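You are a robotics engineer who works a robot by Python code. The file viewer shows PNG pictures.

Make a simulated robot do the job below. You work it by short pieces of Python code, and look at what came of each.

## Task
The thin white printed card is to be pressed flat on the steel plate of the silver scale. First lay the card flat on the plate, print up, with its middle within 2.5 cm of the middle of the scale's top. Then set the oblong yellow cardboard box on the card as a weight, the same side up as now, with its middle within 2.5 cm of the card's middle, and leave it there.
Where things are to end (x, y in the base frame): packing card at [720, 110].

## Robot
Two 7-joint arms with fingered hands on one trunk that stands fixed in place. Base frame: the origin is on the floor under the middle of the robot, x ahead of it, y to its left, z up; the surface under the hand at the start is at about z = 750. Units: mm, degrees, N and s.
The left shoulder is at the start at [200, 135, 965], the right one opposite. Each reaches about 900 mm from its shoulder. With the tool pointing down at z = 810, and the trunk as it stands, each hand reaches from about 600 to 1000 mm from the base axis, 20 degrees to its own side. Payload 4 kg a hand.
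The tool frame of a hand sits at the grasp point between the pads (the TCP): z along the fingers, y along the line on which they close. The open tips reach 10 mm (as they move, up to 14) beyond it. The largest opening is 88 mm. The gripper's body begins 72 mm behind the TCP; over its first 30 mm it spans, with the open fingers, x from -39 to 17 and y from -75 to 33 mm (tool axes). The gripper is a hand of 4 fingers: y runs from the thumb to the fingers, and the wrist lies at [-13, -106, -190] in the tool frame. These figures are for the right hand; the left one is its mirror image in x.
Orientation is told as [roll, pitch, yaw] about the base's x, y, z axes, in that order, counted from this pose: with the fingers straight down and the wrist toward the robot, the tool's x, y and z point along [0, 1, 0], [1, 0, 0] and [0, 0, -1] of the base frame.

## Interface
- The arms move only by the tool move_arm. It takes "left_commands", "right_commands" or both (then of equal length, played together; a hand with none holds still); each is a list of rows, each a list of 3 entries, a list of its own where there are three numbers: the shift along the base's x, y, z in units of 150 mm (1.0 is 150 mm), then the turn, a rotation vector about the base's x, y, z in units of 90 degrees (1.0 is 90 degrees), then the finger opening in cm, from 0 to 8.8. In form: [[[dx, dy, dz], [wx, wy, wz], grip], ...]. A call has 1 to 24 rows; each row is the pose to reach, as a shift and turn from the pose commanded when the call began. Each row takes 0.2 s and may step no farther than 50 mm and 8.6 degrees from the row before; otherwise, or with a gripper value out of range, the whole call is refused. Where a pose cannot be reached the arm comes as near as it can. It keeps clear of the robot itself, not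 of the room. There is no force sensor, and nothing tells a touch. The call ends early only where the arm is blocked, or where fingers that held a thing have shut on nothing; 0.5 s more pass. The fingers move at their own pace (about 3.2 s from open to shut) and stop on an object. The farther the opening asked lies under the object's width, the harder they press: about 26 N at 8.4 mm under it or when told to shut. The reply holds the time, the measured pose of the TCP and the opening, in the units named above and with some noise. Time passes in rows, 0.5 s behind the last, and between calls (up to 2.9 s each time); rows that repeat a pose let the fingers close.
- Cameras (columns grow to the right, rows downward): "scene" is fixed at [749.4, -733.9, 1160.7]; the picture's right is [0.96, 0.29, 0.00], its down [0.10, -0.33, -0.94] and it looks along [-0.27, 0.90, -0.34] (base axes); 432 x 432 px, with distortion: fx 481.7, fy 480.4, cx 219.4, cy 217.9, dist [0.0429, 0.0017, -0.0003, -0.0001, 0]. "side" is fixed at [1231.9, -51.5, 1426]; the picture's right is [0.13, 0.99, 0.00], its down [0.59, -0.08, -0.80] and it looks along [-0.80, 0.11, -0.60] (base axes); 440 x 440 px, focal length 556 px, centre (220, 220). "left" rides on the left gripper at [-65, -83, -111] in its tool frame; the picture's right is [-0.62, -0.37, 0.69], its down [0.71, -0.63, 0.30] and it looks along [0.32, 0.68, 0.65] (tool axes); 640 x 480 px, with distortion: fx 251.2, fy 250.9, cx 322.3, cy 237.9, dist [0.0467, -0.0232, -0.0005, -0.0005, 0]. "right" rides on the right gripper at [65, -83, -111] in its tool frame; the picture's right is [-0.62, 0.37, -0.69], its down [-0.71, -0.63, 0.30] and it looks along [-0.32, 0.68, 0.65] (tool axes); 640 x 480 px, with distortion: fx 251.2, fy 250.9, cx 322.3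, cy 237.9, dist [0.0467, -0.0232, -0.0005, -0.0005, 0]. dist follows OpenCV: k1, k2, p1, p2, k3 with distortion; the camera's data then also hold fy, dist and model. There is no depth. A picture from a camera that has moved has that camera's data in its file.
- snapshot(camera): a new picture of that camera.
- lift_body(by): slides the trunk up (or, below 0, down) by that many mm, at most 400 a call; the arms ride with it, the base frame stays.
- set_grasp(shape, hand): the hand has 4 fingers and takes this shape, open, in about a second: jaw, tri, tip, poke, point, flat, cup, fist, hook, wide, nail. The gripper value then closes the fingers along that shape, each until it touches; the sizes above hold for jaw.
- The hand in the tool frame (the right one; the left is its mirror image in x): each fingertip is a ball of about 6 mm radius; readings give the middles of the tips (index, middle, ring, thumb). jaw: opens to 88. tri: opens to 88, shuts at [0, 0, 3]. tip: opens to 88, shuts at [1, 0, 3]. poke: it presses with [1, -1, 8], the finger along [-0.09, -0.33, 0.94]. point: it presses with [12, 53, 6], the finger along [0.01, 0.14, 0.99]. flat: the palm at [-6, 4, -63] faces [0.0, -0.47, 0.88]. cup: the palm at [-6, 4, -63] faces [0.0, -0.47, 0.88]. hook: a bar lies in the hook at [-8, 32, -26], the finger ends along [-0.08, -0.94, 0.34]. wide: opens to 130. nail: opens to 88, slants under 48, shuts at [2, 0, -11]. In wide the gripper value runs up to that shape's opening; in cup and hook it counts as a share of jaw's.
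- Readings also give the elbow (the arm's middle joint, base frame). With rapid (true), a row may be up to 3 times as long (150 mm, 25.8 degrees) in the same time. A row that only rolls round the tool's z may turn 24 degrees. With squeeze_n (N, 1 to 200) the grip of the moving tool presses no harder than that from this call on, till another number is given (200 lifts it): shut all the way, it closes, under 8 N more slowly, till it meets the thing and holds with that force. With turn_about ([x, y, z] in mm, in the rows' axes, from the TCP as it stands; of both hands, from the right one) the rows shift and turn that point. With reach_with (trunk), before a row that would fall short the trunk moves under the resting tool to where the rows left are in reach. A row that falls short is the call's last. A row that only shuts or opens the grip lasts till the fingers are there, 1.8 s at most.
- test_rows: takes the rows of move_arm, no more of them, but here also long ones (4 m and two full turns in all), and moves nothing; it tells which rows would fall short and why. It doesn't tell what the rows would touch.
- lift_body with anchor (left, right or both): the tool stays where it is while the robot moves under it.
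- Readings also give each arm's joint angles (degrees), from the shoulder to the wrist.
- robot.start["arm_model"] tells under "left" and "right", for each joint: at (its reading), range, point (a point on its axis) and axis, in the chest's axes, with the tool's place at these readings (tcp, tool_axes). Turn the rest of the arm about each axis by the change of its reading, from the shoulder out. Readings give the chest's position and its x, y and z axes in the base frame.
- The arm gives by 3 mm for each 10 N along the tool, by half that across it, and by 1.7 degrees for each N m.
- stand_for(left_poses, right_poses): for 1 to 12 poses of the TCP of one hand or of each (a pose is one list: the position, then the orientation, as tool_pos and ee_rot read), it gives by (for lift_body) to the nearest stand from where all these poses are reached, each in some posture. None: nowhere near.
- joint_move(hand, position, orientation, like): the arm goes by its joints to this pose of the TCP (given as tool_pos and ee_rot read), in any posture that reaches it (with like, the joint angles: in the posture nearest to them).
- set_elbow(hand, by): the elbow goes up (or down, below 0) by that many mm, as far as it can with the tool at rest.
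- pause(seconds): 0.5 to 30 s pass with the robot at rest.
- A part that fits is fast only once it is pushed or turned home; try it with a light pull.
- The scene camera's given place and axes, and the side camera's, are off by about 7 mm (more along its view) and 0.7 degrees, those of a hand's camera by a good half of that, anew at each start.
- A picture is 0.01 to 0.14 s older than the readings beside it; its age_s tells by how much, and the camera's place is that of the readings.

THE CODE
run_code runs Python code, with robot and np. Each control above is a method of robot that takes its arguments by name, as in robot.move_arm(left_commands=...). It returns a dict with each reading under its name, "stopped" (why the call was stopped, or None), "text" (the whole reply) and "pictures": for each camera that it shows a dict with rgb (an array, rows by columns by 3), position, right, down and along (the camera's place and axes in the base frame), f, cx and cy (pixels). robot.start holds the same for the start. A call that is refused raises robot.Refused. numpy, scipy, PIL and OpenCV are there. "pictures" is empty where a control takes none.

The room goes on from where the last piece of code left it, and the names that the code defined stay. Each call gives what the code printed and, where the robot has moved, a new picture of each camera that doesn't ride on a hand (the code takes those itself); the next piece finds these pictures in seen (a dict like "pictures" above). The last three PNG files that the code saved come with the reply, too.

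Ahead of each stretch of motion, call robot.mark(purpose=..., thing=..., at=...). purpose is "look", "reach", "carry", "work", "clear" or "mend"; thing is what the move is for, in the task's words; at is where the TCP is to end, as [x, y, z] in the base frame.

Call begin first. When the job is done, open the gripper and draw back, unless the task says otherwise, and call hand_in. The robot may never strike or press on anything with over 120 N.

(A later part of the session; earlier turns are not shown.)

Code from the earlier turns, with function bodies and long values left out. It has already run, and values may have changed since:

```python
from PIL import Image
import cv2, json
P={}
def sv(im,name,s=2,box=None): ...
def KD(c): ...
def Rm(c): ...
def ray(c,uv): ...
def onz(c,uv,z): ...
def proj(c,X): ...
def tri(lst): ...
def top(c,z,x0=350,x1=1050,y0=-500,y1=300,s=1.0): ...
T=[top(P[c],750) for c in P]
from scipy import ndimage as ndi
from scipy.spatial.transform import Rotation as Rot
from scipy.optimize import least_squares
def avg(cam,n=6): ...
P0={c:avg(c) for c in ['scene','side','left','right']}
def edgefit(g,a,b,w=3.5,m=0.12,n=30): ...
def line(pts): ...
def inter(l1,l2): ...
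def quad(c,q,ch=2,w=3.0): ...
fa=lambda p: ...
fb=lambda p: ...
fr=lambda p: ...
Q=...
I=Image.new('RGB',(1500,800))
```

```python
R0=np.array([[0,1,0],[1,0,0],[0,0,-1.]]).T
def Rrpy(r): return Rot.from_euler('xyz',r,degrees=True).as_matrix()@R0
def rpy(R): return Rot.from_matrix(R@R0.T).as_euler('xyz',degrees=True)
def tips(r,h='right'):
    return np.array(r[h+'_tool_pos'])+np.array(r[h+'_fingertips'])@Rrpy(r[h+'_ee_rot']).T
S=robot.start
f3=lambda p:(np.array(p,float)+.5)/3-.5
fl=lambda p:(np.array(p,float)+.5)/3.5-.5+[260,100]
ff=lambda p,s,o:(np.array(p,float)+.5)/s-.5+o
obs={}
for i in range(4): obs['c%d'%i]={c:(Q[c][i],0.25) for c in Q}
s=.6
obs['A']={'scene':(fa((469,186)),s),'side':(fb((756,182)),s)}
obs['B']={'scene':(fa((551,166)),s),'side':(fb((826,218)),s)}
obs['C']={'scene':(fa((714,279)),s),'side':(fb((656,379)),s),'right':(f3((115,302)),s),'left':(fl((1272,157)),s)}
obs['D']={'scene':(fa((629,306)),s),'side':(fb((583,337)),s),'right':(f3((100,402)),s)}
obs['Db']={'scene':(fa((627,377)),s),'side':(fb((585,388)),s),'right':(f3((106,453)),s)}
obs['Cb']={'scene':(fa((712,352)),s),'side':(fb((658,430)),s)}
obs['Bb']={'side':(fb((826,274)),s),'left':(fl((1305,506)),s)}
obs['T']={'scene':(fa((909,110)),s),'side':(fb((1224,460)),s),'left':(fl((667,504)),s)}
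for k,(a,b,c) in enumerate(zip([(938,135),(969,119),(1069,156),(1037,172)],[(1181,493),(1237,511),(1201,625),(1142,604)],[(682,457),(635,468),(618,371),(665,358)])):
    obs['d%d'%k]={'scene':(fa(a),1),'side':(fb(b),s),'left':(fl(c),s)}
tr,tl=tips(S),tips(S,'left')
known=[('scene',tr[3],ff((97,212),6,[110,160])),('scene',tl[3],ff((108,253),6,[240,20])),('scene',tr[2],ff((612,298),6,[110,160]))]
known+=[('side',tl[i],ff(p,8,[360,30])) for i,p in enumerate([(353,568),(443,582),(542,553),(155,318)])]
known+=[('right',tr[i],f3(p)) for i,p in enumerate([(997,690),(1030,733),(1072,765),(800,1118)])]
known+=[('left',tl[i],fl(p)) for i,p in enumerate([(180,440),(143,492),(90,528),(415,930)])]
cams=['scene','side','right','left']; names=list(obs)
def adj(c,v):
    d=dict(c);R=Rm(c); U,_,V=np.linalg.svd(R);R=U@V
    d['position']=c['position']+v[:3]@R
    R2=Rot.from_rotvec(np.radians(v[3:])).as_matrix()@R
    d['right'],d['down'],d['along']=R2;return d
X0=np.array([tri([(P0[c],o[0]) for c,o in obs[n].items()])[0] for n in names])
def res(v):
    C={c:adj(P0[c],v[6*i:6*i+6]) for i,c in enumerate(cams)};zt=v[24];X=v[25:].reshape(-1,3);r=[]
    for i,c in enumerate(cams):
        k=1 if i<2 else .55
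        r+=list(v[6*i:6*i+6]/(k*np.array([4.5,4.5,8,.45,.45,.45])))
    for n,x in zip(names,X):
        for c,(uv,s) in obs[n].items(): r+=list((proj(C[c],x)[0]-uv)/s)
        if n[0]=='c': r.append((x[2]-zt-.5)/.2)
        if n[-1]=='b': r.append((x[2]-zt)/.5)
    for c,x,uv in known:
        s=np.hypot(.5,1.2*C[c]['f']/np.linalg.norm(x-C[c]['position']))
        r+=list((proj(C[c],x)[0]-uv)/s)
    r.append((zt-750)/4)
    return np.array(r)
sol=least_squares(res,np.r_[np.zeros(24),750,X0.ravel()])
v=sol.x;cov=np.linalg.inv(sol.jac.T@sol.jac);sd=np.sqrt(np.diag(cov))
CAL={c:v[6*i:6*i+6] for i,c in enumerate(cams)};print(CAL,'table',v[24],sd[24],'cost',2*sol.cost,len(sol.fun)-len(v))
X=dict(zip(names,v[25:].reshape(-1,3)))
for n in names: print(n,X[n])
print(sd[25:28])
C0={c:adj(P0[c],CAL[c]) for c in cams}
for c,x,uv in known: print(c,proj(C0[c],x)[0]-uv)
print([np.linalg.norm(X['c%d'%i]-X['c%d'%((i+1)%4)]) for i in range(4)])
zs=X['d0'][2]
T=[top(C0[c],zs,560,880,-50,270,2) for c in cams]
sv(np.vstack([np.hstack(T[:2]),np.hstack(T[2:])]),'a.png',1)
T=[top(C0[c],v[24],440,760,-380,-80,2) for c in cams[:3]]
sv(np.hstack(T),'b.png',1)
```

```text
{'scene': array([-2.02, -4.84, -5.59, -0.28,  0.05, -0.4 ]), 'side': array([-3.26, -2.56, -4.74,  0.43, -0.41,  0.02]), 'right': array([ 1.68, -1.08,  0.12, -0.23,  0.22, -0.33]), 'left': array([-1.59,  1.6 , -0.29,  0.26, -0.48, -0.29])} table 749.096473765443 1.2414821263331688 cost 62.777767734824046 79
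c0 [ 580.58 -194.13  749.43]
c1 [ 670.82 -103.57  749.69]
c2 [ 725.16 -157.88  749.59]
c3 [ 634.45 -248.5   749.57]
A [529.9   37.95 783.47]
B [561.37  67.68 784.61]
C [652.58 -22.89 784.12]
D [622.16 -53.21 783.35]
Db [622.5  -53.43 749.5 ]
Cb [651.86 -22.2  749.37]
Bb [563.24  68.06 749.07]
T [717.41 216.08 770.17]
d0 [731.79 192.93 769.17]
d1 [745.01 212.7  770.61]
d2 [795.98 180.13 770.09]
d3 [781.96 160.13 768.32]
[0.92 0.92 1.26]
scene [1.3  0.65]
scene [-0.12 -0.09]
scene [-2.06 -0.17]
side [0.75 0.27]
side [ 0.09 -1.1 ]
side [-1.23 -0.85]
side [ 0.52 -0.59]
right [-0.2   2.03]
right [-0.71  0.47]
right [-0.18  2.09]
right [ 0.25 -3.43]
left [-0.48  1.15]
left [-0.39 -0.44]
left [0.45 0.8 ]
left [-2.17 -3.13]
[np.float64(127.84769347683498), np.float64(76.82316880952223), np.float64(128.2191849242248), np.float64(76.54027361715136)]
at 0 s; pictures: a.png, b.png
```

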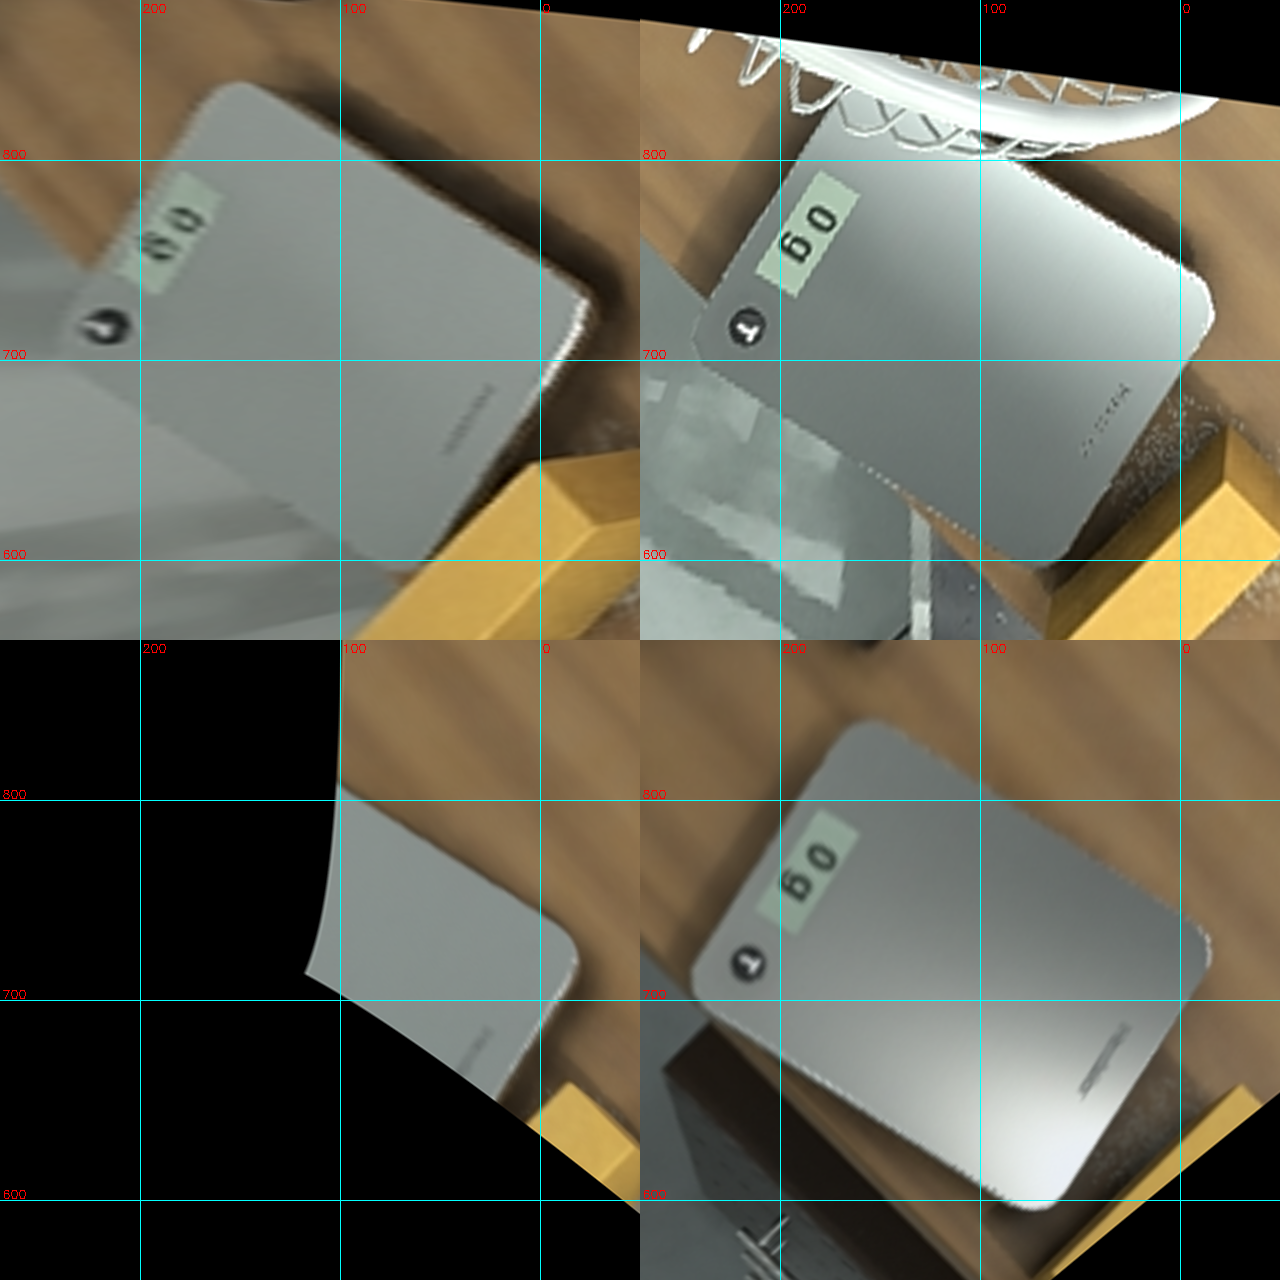

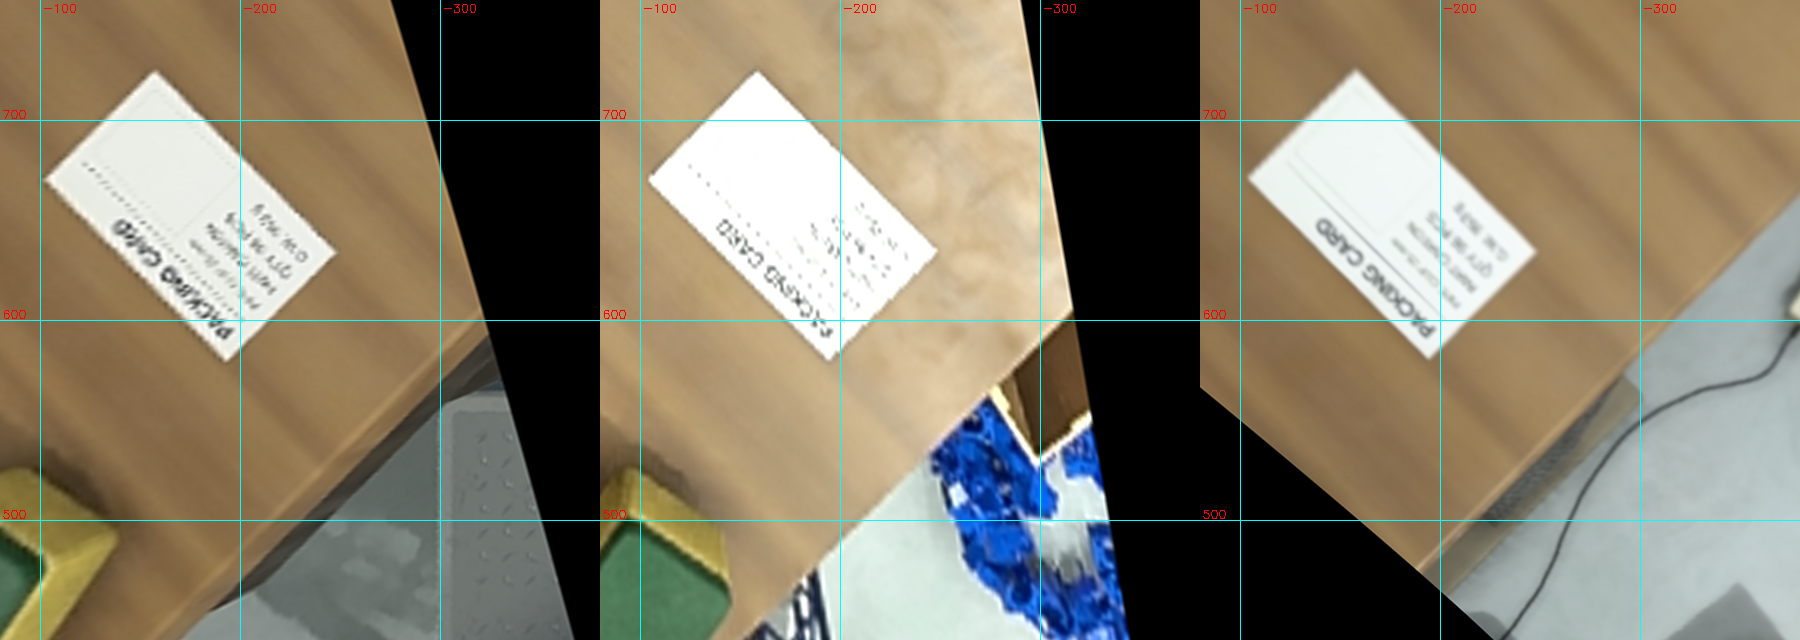

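```python
from scipy.interpolate import PchipInterpolator
def read(n=6):
    L=[robot.snapshot(camera='side') for i in range(n)]
    return {k:np.mean([l[k] for l in L],0) for k in ['right_tool_pos','right_ee_rot','right_fingertips','right_finger_gap','right_joint angles'] if k in L[0]}
rd=read(10);print(rd)
U=np.array([1,1,0])/2**.5; V=np.array([-1,1,0])/2**.5; Z=np.array([0,0,1.])
def uvz(u,v,z): return u*U+v*V+z*Z
def touv(p): return np.array(p)@np.array([U,V,Z]).T
cmd={'p':np.array(rd.get('right_tool_pos',S['right_tool_pos']),float),'R':Rrpy([0,0,0]),'g':8.8}
def row(p,R,g): return [list(map(float,(np.array(p)-cmd['p'])/150)),list(map(float,Rot.from_matrix(R@cmd['R'].T).as_rotvec(degrees=True)/90)),float(g)]
SC=np.array([718,113.5,770.]);ya=57.5;A=np.array([np.cos(np.radians(ya)),np.sin(np.radians(ya)),0])
BC=np.mean([X[k] for k in 'ABCD'],0);print(BC)
seq=[(uvz(290,-584,790),[0,6,45]),(uvz(290,-584,762),[0,6,45]),(uvz(178,-584,762),[0,6,45]),(uvz(178,-584,750),[0,-70,45]),(uvz(178,-584,860),[0,-70,45]),
(SC-A*25+Z*110,[0,-55,ya]),(SC-A*25+Z*70,[0,-50,ya]),(SC-A*45+Z*20,[0,-30,ya]),(SC-A*45+Z*20,[0,0,ya]),(BC+Z*50,[0,0,45]),(BC-Z*15,[0,0,45]),(BC+Z*50,[0,0,45]),(SC+Z*20,[0,0,ya-90])]
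for k in (4,7,len(seq)):
    print(robot.test_rows(right_commands=[row(p,Rrpy(r),5) for p,r in seq[:k]])['text'])
```

```text
{}
[591.5    7.38 783.89]
every row is in reach
right fingertips at the last pose, as now bent (base frame): [[547.0, -270.0, 797.0], [558.0, -279.0, 797.0], [566.0, -291.0, 798.0], [526.0, -298.0, 704.0]]
every row is in reach
right fingertips at the last pose, as now bent (base frame): [[717.0, 123.0, 878.0], [729.0, 117.0, 878.0], [740.0, 108.0, 880.0], [686.0, 66.0, 802.0]]
every row is in reach
right fingertips at the last pose, as now bent (base frame): [[761.0, 92.0, 789.0], [754.0, 79.0, 788.0], [746.0, 68.0, 791.0], [674.0, 141.0, 790.0]]
at 0 s; pictures: scene, side
```

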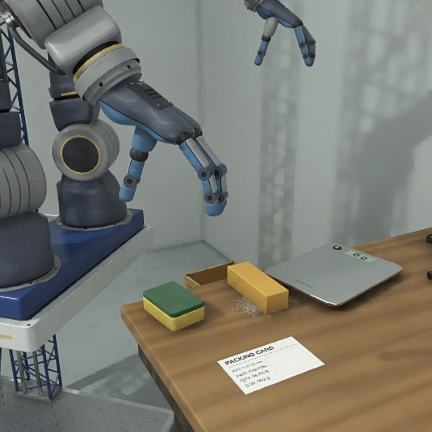

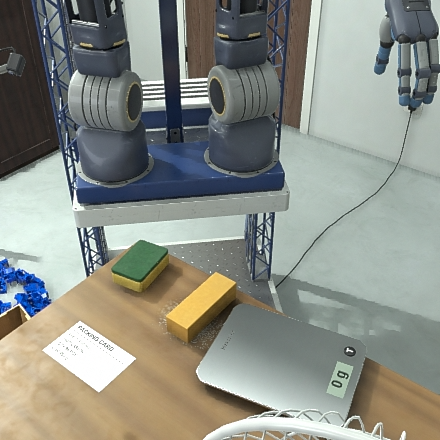

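```python
def plan(wps,step=36,ang=6.5,n=None,ease=True):
    W=[(cmd['p'],cmd['R'],cmd['g'])]+[(np.array(p,float),(Rrpy(r) if np.ndim(r)==1 else r),g) for p,r,g in wps]
    Y=np.array([np.r_[p,Rot.from_matrix(R@cmd['R'].T).as_rotvec(degrees=True),g] for p,R,g in W])
    d=np.diff(Y,axis=0);L=np.maximum.reduce([np.linalg.norm(d[:,:3],axis=1)/step,np.linalg.norm(d[:,3:6],axis=1)/ang,np.abs(d[:,6])/0.5,np.full(len(d),.2)])
    s=np.r_[0,np.cumsum(L)];f=PchipInterpolator(s,Y)
    N=n or int(np.ceil(s[-1]))+1
    while True:
        t=np.arange(0,N+1)/N
        if ease: t=0.5*t+0.5*(3*t*t-2*t**3)
        y=f(t*s[-1]);dd=np.diff(y,axis=0)
        if np.linalg.norm(dd[:,:3],axis=1).max()<49 and np.linalg.norm(dd[:,3:6],axis=1).max()<8.4: break
        N+=1
    return [(q[:3],Rot.from_rotvec(q[3:6],degrees=True).as_matrix()@cmd['R'],float(np.clip(q[6],0,8.8))) for q in y[1:]]
LOG=[]
def run(path,**kw):
    global last
    assert len(path)<=24,len(path)
    r=robot.move_arm(right_commands=[row(*q) for q in path],**kw)
    cmd['p'],cmd['R'],cmd['g']=np.array(path[-1][0]),path[-1][1],path[-1][2]
    last=r;LOG.append((dict(cmd),r));show(r,len(path));return r
def show(r,n=0):
    print('rows',n,'stopped',r['stopped'],'t',r['t'])
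    if r['stopped']: print(r['text'])
    print(' cmd',cmd['p'],rpy(cmd['R']),cmd['g'],'\n got',r['right_tool_pos'],r['right_ee_rot'],r['right_finger_gap'],'\n tips',r['right_fingertips'],'\n q',r['right_joint angles'],'chest',r['chest position'],'\n tips uvz',touv(tips(r)).round(1).tolist())
Rs=Rrpy([0,6,45]);tipL=np.array([-2,43,4.])
p=uvz(331,-586,750+6+14)-Rs@tipL
robot.mark(purpose='reach',thing='thin white printed card',at=list(map(float,p-Z*14)))
run(plan([(p+Z*50+np.array([-5,-8,0]),[0,5.5,42],7.5),(p,Rs,7.4)]))
print(last['pictures'].keys())
def look(n=4):
    global Cn
    Cn={c:adj(avg(c,n),CAL[c]) for c in ['scene','side','right']};return Cn
def crop(c,Xc,half,s,marks=None):
    uv=proj(c,Xc)[0];x0,y0=int(uv[0]-half),int(uv[1]-half)
    I=np.array(Image.fromarray(c['rgb']).crop((x0,y0,x0+2*half,y0+2*half)).resize((int(2*half*s),)*2,Image.LANCZOS))
    if marks is not None:
        for m in proj(c,marks): cv2.circle(I,tuple(int(round(a)) for a in (m-[x0,y0]+.5)*s-.5),2,(255,0,0),-1)
    print('crop',x0,y0,s);return I
def view(Xc,marks=None,half=80):
    look();s=640/(2*half)
    sv(np.hstack([crop(Cn['scene'],Xc,half,s,marks),crop(Cn['side'],Xc,half,s,marks)]),'a.png',1)
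    I=np.array(Image.fromarray(Cn['right']['rgb']).resize((1280,960),Image.LANCZOS))
    if marks is not None:
        for m in proj(Cn['right'],marks): cv2.circle(I,tuple(int(round(a)) for a in (m+.5)*2-.5),2,(255,0,0),-1)
    sv(I,'b.png',1)
CC=np.array([X['c%d'%i] for i in range(4)])
view(cmd['p']+U*20,np.vstack([CC,tips(last)]),90)
```

```text
rows 9 stopped None t 2.9
 cmd [ 617.06 -208.84  778.47] [ 0.  6. 45.] 7.400000000000001 
 got [616.7, -207.3, 778.9] [-0.2, 6.3, 44.8] 73.8 
 tips [[4.8, 42.7, 3.1], [-9.4, 43.8, 2.6], [-23.0, 44.7, 0.2], [0.5, -43.8, 3.4]] 
 q [23.5, 31.4, 2.8, 123.4, 68.1, 28.7, -128.2] chest [202.1, -0.3, 963.8] 
 tips uvz [[331.6, -578.0, 771.1], [332.7, -592.2, 771.5], [333.8, -605.8, 773.9], [245.6, -582.0, 780.3]]
dict_keys([])
crop 162 259 3.5555555555555554
crop -15 241 3.5555555555555554
at 3 s; pictures: scene, side, a.png, b.png
```

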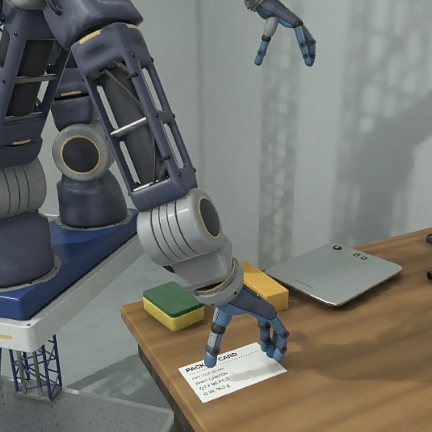

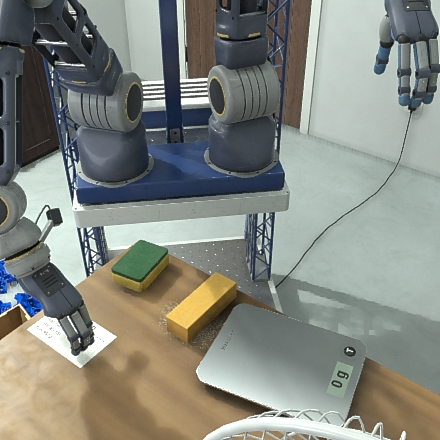

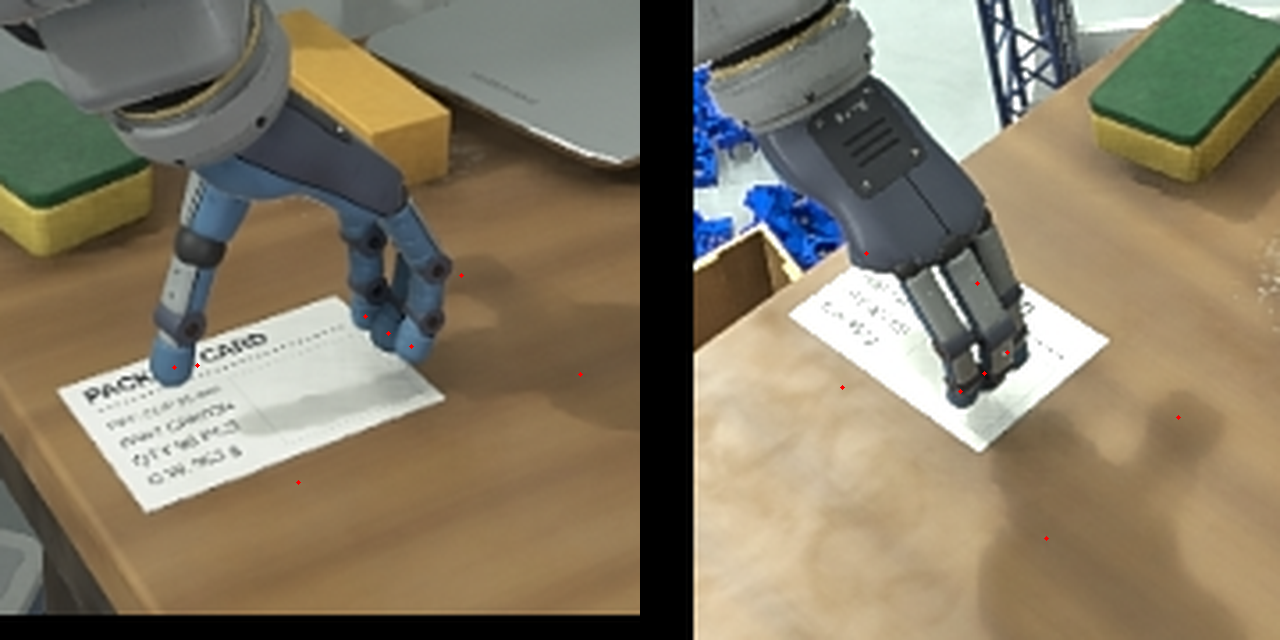

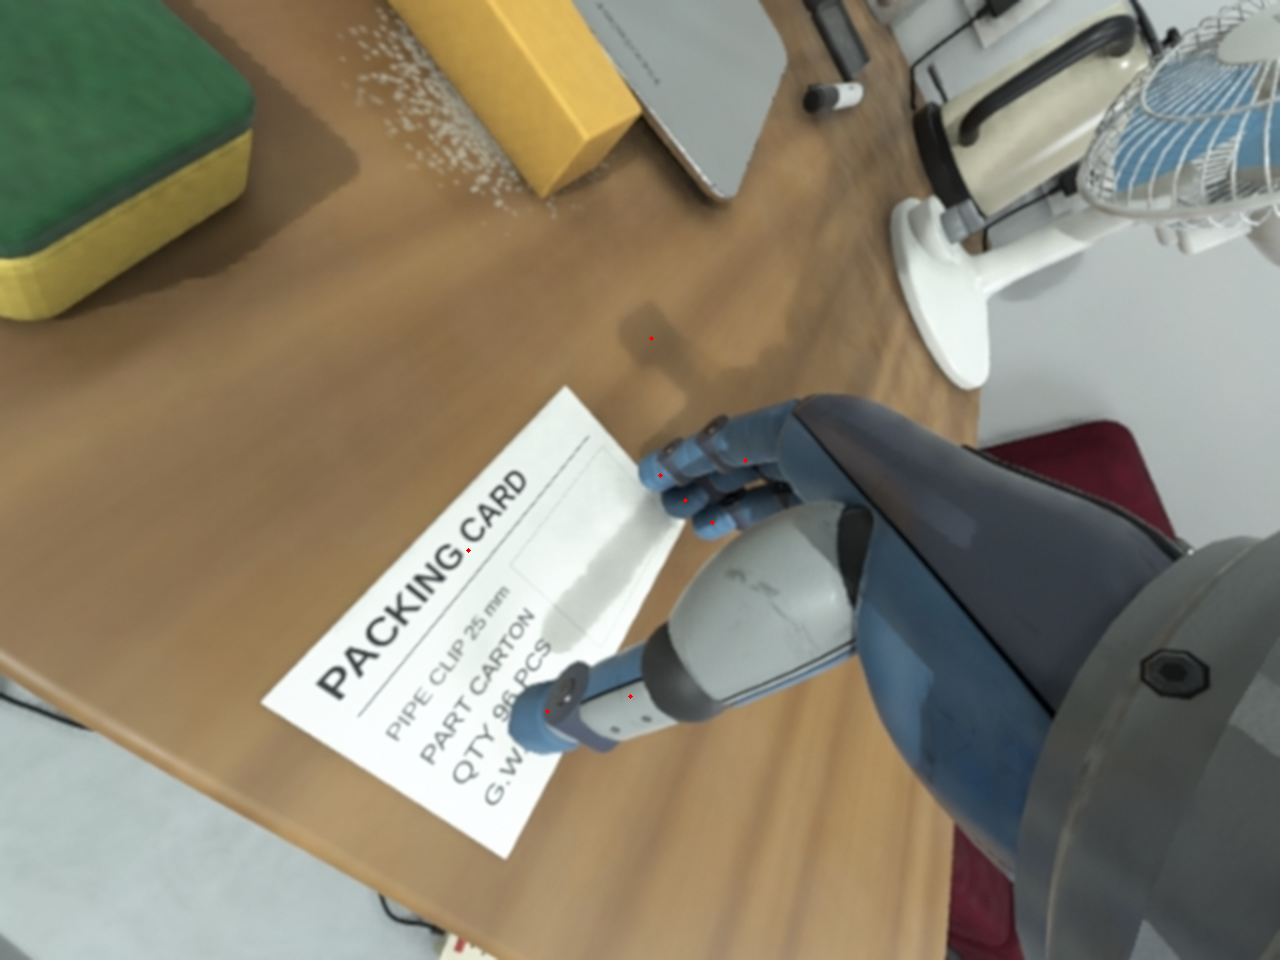

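```python
f2=lambda p:(np.array(p,float)+.5)/2-.5
print(touv(onz(Cn['right'],f2([(260,702),(566,386),(507,859)]),750)))
print(touv(onz(Cn['scene'],ff([(58,389),(336,295),(445,398),(147,513)],640/180,[162,259]),750)))
print(touv(onz(Cn['side'],ff([(1110-640,340),(980-640,452),(789-640,314)],640/180,[-15,241]),750)))
print('was',touv(CC))
print('edge',touv(onz(Cn['right'],f2([(20,662),(200,772),(450,925)]),750)))
a=robot.snapshot(camera='left');print(a['text'])
Cprev=Cn;look()
L1=avg('left')
d=np.abs(Cn['right']['rgb'].astype(int)-Cprev['right']['rgb']).astype(np.uint8)
sv(np.hstack([P0['left']['rgb'][:200,220:480],L1['rgb'][:200,220:480]]),'a.png',3)
sv(np.clip(d.astype(int)*4,0,255).astype(np.uint8),'b.png',1)
```

```text
[[ 217.59 -535.24  750.  ]
 [ 344.16 -535.02  750.  ]
 [ 218.08 -611.18  750.  ]]
[[ 219.18 -535.43  750.  ]
 [ 346.36 -534.81  750.  ]
 [ 346.21 -611.85  750.  ]
 [ 218.72 -612.87  750.  ]]
[[ 346.89 -534.88  750.  ]
 [ 347.58 -611.63  750.  ]
 [ 220.37 -612.13  750.  ]]
was [[ 273.26 -547.81  749.43]
 [ 401.11 -547.58  749.69]
 [ 401.13 -624.4   749.59]
 [ 272.91 -624.34  749.57]]
edge [[ 203.14 -499.22  750.  ]
 [ 202.95 -536.34  750.  ]
 [ 201.47 -605.66  750.  ]]
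taken
at 3 s; pictures: a.png, b.png
```

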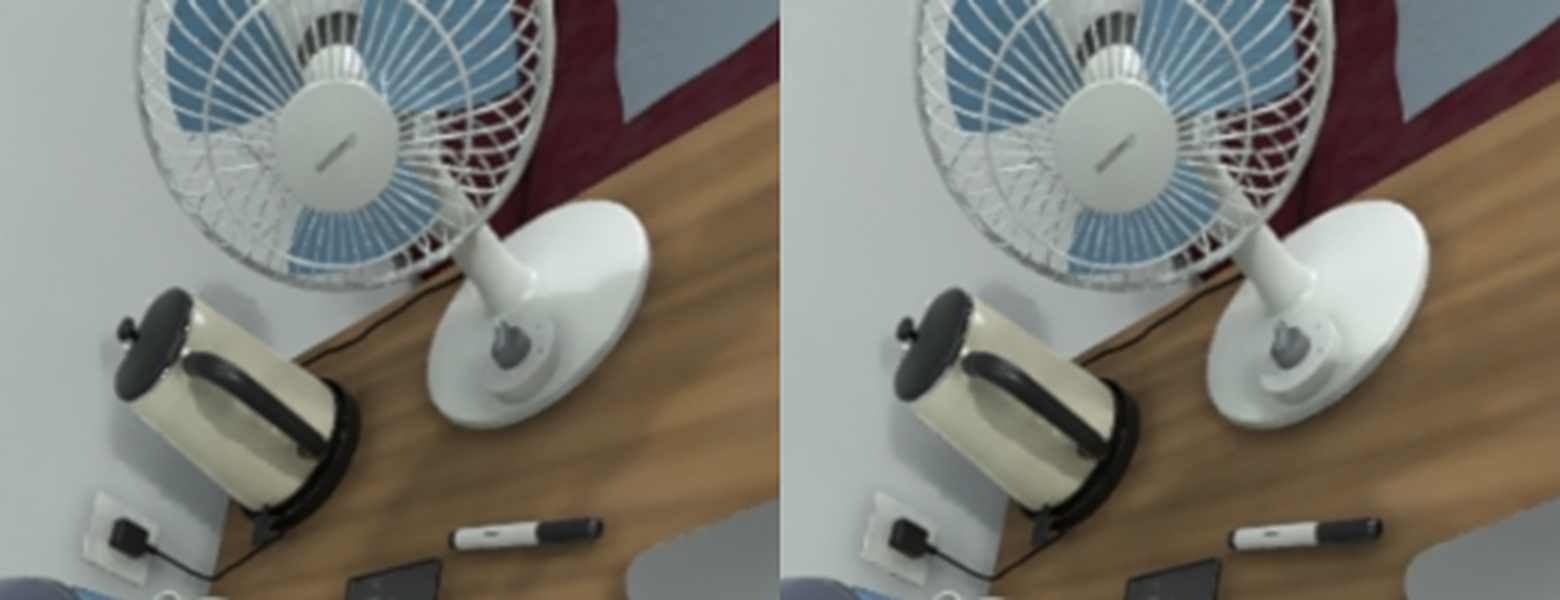

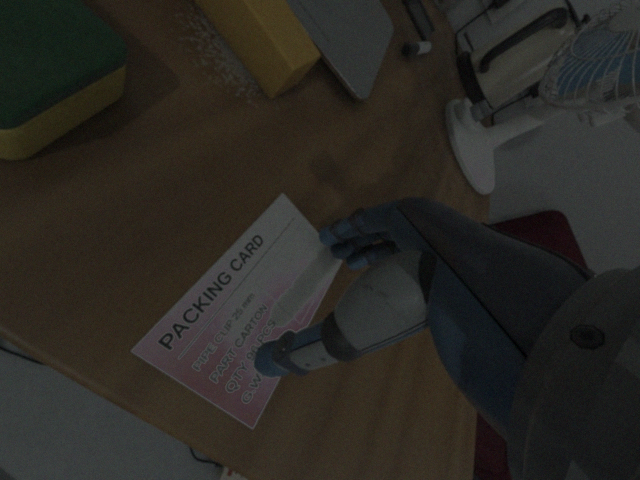

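```python
def tcp_from_cam(n=8):
    c=avg('right',n)
    Rc=np.array([[-0.62,0.37,-0.69],[-0.71,-0.63,0.30],[-0.32,0.68,0.65]])
    M=Rm(P0['right'])@R0   # camera axes in tool, from the start
    Uu,_,Vv=np.linalg.svd(Rm(c).T@M);R=Uu@Vv
    off=R0.T@(P0['right']['position']-np.array(S['right_tool_pos']))
    return c['position']-R@off,rpy(R)
print('before',tcp_from_cam())
tipL=np.array([-2.2,43.3,2.9])
p=uvz(274,-573.8,754.0)-Rs@tipL
robot.mark(purpose='reach',thing='thin white printed card',at=list(map(float,p)))
run(plan([(p+Z*11+U*5,Rs,7.4),(p+Z*5,Rs,7.4),(p,Rs,7.4)],step=16))
print('after',tcp_from_cam())
view(cmd['p']+U*20,tips(last),64)
```

```text
before (array([ 614.89, -207.26,  778.99]), array([-0.18,  6.07, 44.66]))
rows 6 stopped None t 4.6
 cmd [ 567.69 -240.67  761.41] [ 0.  6. 45.] 7.4 
 got [569.0, -240.5, 765.4] [-0.2, 5.9, 44.8] 73.7 
 tips [[4.8, 42.7, 3.1], [-9.4, 43.8, 2.6], [-23.0, 44.7, 0.2], [0.5, -43.8, 3.4]] 
 q [31.8, 31.3, 3.4, 129.4, 72.4, 29.5, -141.5] chest [202.0, -0.4, 963.9] 
 tips uvz [[274.5, -567.8, 757.9], [275.6, -582.0, 758.3], [276.7, -595.6, 760.7], [188.4, -571.8, 766.5]]
after (array([ 567.35, -240.45,  764.95]), array([-0.28,  5.72, 44.73]))
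crop 146 304 5.0
crop -6 253 5.0
at 5 s; pictures: scene, side, a.png, b.png
```

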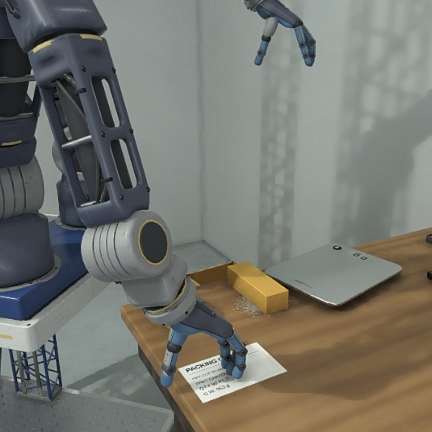

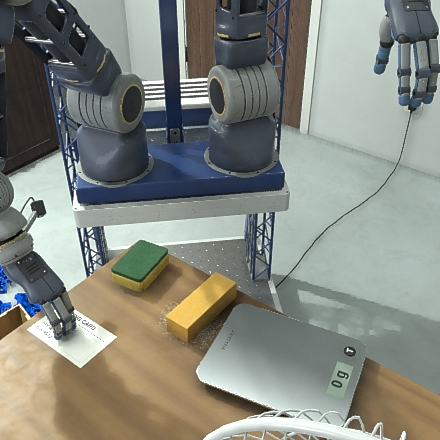

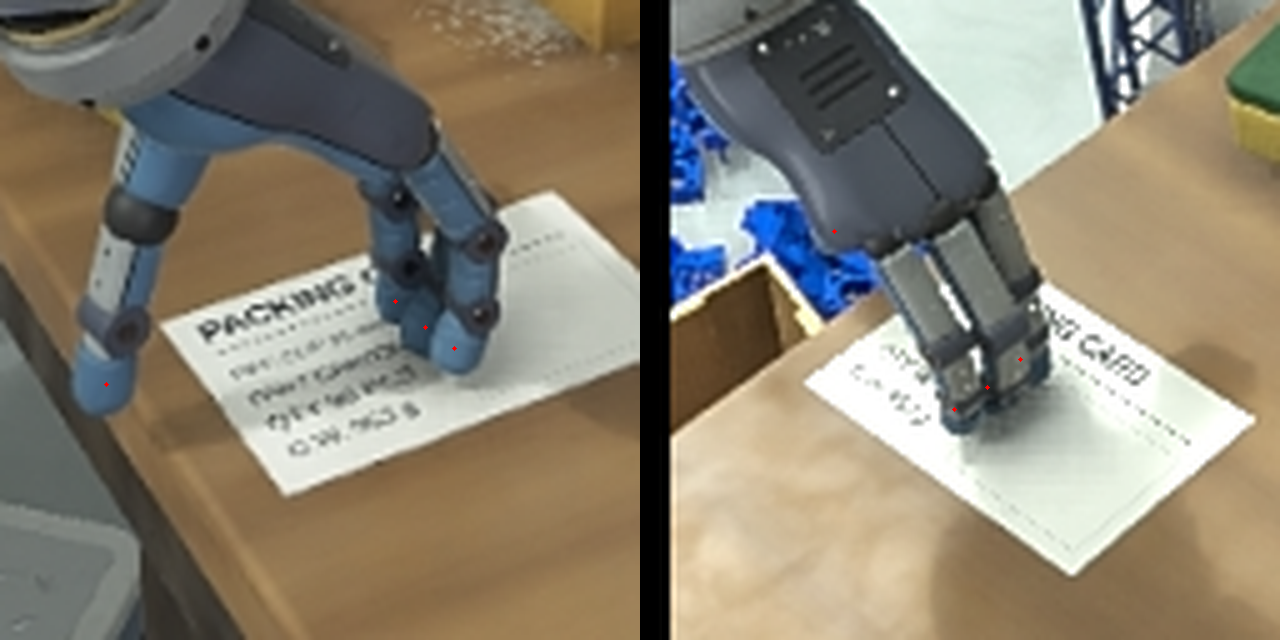

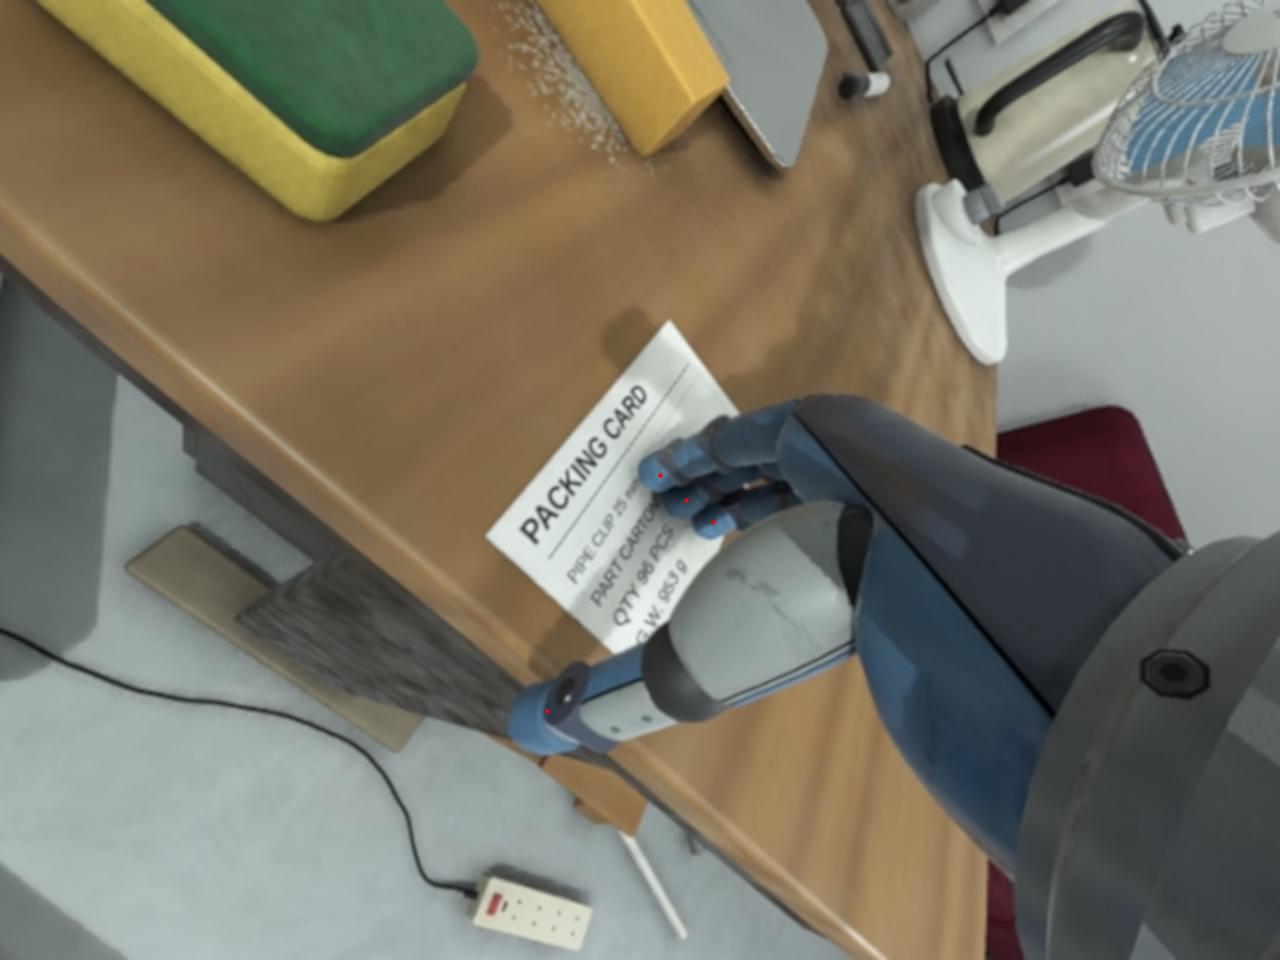

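```python
p0=cmd['p'].copy();p=p0-U*58+Z*1.2
robot.mark(purpose='work',thing='thin white printed card',at=list(map(float,p)))
run(plan([(p0-U*6+Z*1.0,Rs,7.4),(p,Rs,7.4)],step=10))
print('after',tcp_from_cam())
view(uvz(215,-573,755),tips(last),64)
T=[top(Cn[c],750.3,460,700,-360,-120,2.5) for c in cams[:3]]
sv(np.hstack(T),'c.png',1)
```

```text
rows 7 stopped None t 6.4
 cmd [ 526.68 -281.68  762.61] [ 0.  6. 45.] 7.4 
 got [525.8, -281.9, 764.7] [-0.2, 6.0, 44.7] 75.0 
 tips [[4.8, 42.7, 3.1], [-8.6, 43.9, 3.0], [-23.0, 44.7, 0.2], [0.5, -43.8, 3.4]] 
 q [38.3, 30.1, 0.2, 132.0, 68.7, 33.2, -146.7] chest [202.0, -0.4, 963.8] 
 tips uvz [[214.6, -566.6, 757.1], [215.8, -580.0, 757.2], [216.8, -594.4, 759.9], [128.6, -570.4, 765.9]]
after (array([ 526.22, -280.85,  763.63]), array([-0.27,  5.8 , 44.61]))
crop 122 317 5.0
crop -20 247 5.0
at 6 s; pictures: scene, side, a.png, b.png, c.png
```

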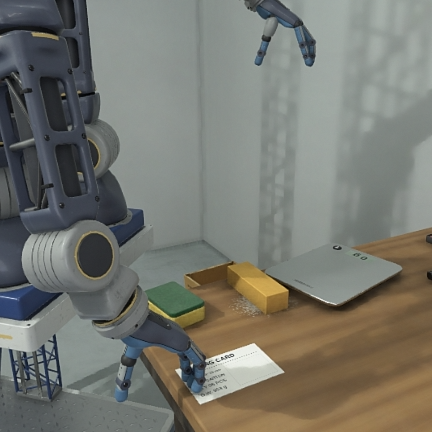

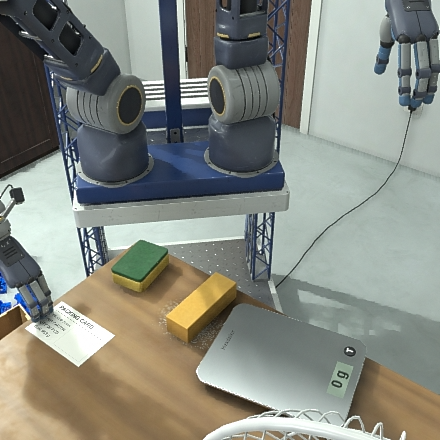

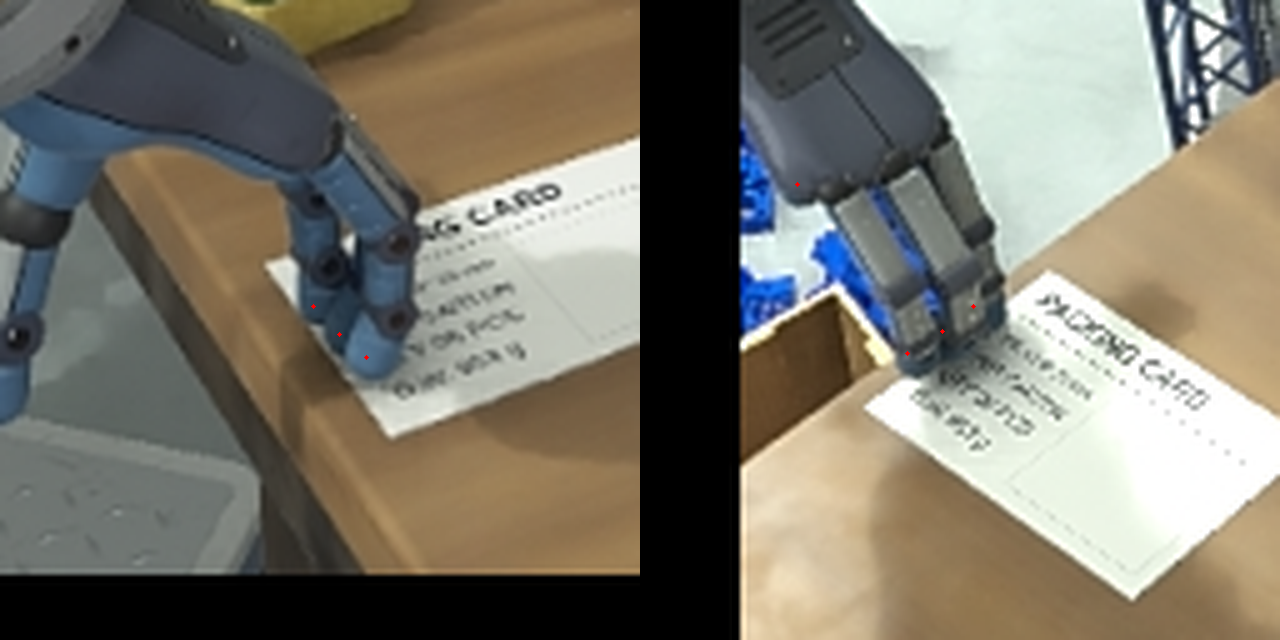

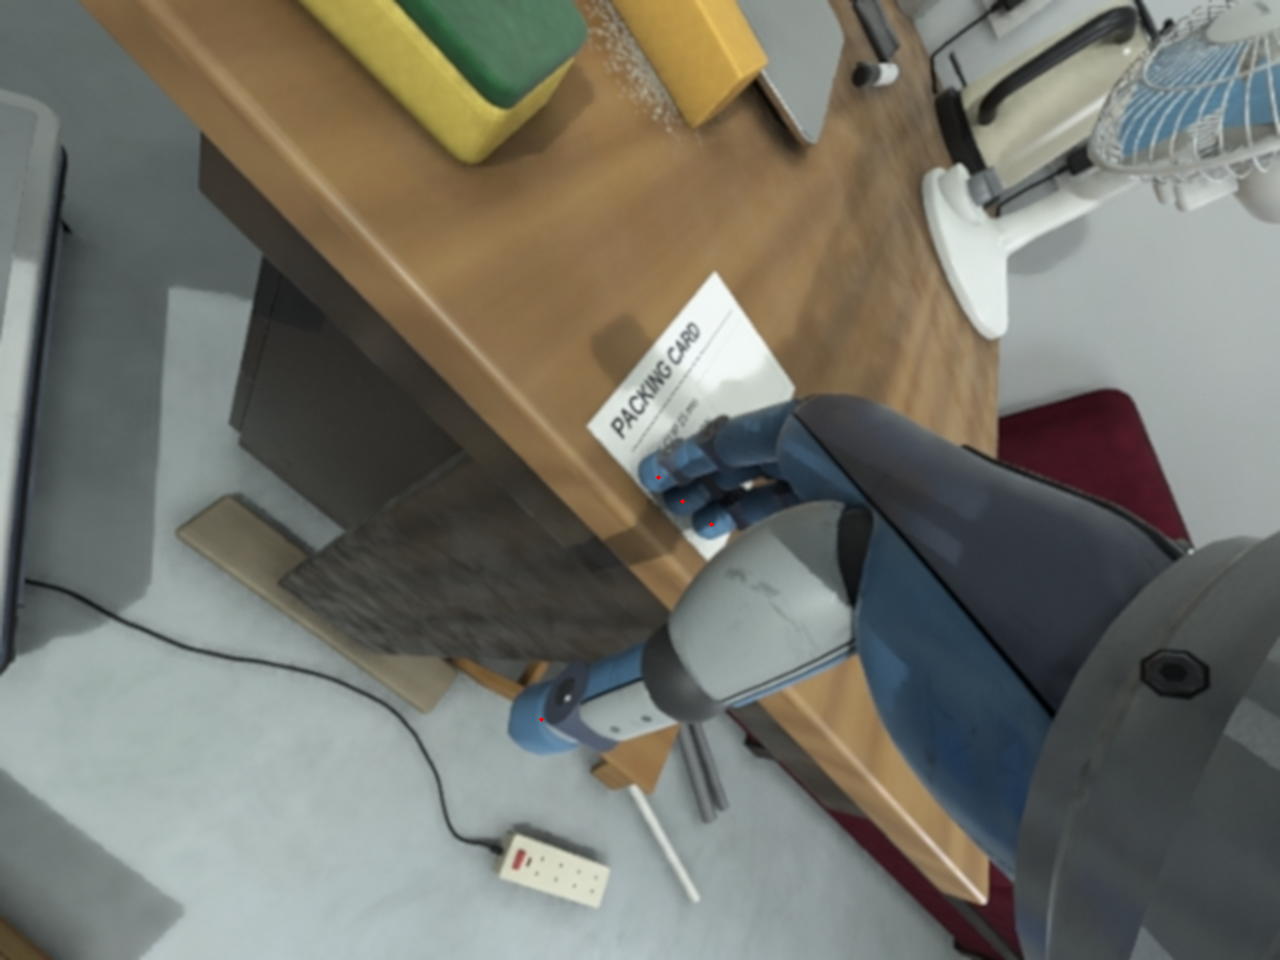

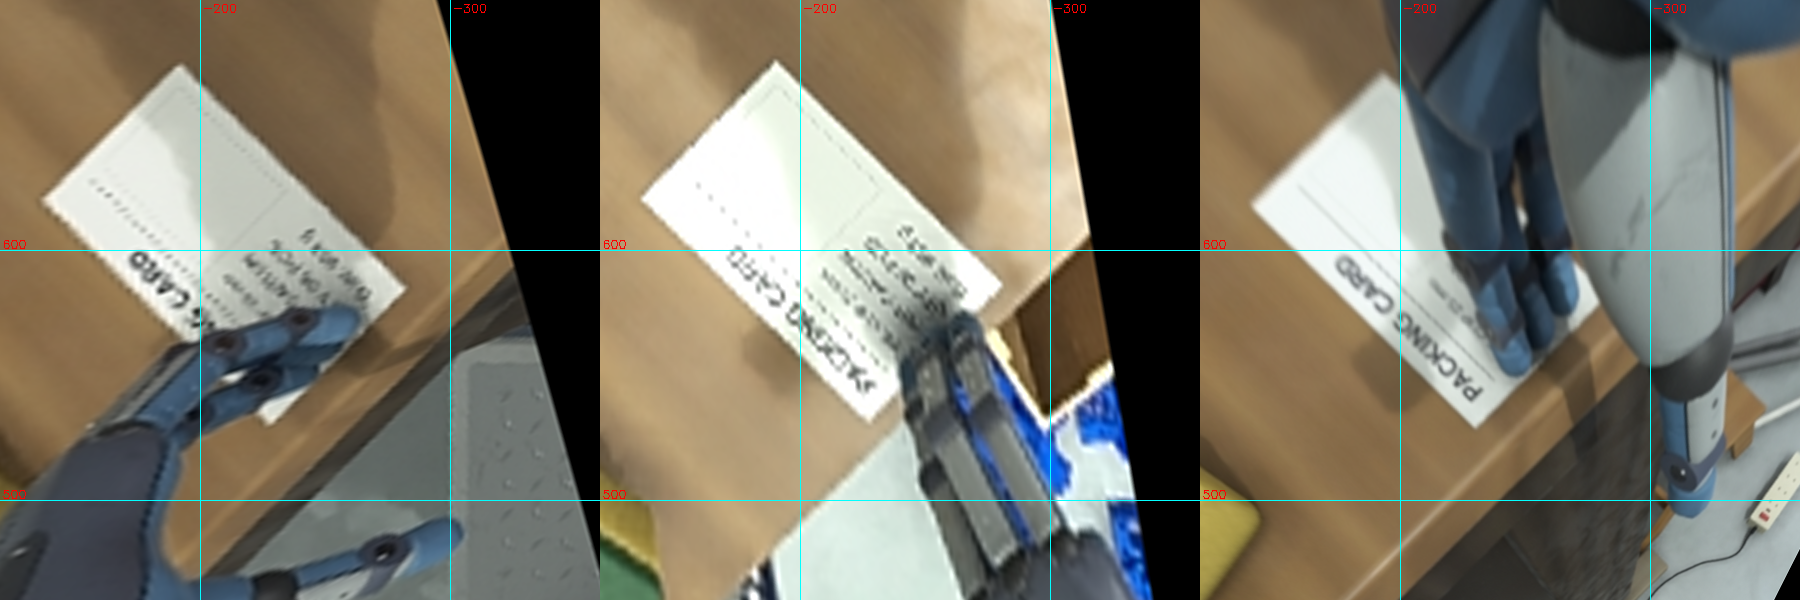

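```python
import os;print(sorted(os.listdir('.')))
C2=Cn
def cardpose(c,q,edges,ch=2):
    # fit camera-to-card pose from card edge points; edges: list of (i, s0, s1)
    g=c['rgb'][...,ch].astype(float);M=np.array([[-63.5,38.1,0],[63.5,38.1,0],[63.5,-38.1,0],[-63.5,-38.1,0]])
    E=[]
    for i,s0,s1 in edges:
        a,b=q[i],q[(i+1)%4];E.append((i,edgefit(g,a+(b-a)*s0,a+(b-a)*s1,3.0,0.0,25)))
    return E
def backproj(c,E,z):
    for i,pts in E:
        w=touv(onz(c,pts,z));print('  edge',i,w[:3].mean(0),w[-3:].mean(0))
q1=f2([(260,702),(566,386),(687,519),(507,859)]);E1=cardpose(Cprev['right'],q1,[(0,.05,.95),(1,.05,.5),(2,.1,.35),(2,.75,.95),(3,.05,.95)])
q2=f2([(586,428),(716,271),(796,388),(706,560)]);E2=cardpose(C2['right'],q2,[(0,.05,.95),(1,.08,.92),(3,.62,.95),(3,.05,.25)])
backproj(Cprev['right'],E1,750.3);backproj(C2['right'],E2,750.3)
print(Cprev['right']['position'],C2['right']['position'])
sv(crop(C2['right'],uvz(215,-580,755),50,10),'a2.png',1)
sv(np.hstack([crop(C2['scene'],uvz(215,-580,755),28,12),crop(C2['side'],uvz(215,-580,755),28,12)]),'b2.png',1)
```

```text
['.link', '.mark', '.new', '.shown', 'a.png', 'b.png', 'c.png', 'hands.png', 'now.json', 'pics', 'printed.txt', 'scene.png', 'side.png', 'top.png']
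  edge 0 [ 224.35 -535.05  750.3 ] [ 326.17 -534.44  750.3 ]
  edge 1 [ 344.13 -539.57  750.3 ] [ 344.15 -568.71  750.3 ]
  edge 2 [ 324.36 -610.25  750.3 ] [ 287.98 -610.47  750.3 ]
  edge 2 [ 239.25 -610.66  750.3 ] [ 222.83 -610.67  750.3 ]
  edge 3 [ 217.74 -603.04  750.3 ] [ 217.51 -540.74  750.3 ]
  edge 0 [ 218.61 -536.4   750.3 ] [ 322.67 -535.82  750.3 ]
  edge 1 [ 337.99 -544.5   750.3 ] [ 338.02 -602.27  750.3 ]
  edge 3 [ 211.34 -560.5   750.3 ] [ 211.19 -540.94  750.3 ]
  edge 3 [ 211.38 -601.97  750.3 ] [ 211.59 -588.18  750.3 ]
[ 519.8  -210.34  899.06] [ 430.6  -284.14  883.26]
crop 288 201 10
crop 160 356 12
crop 11 285 12
at 6 s; pictures: a2.png, b2.png
```

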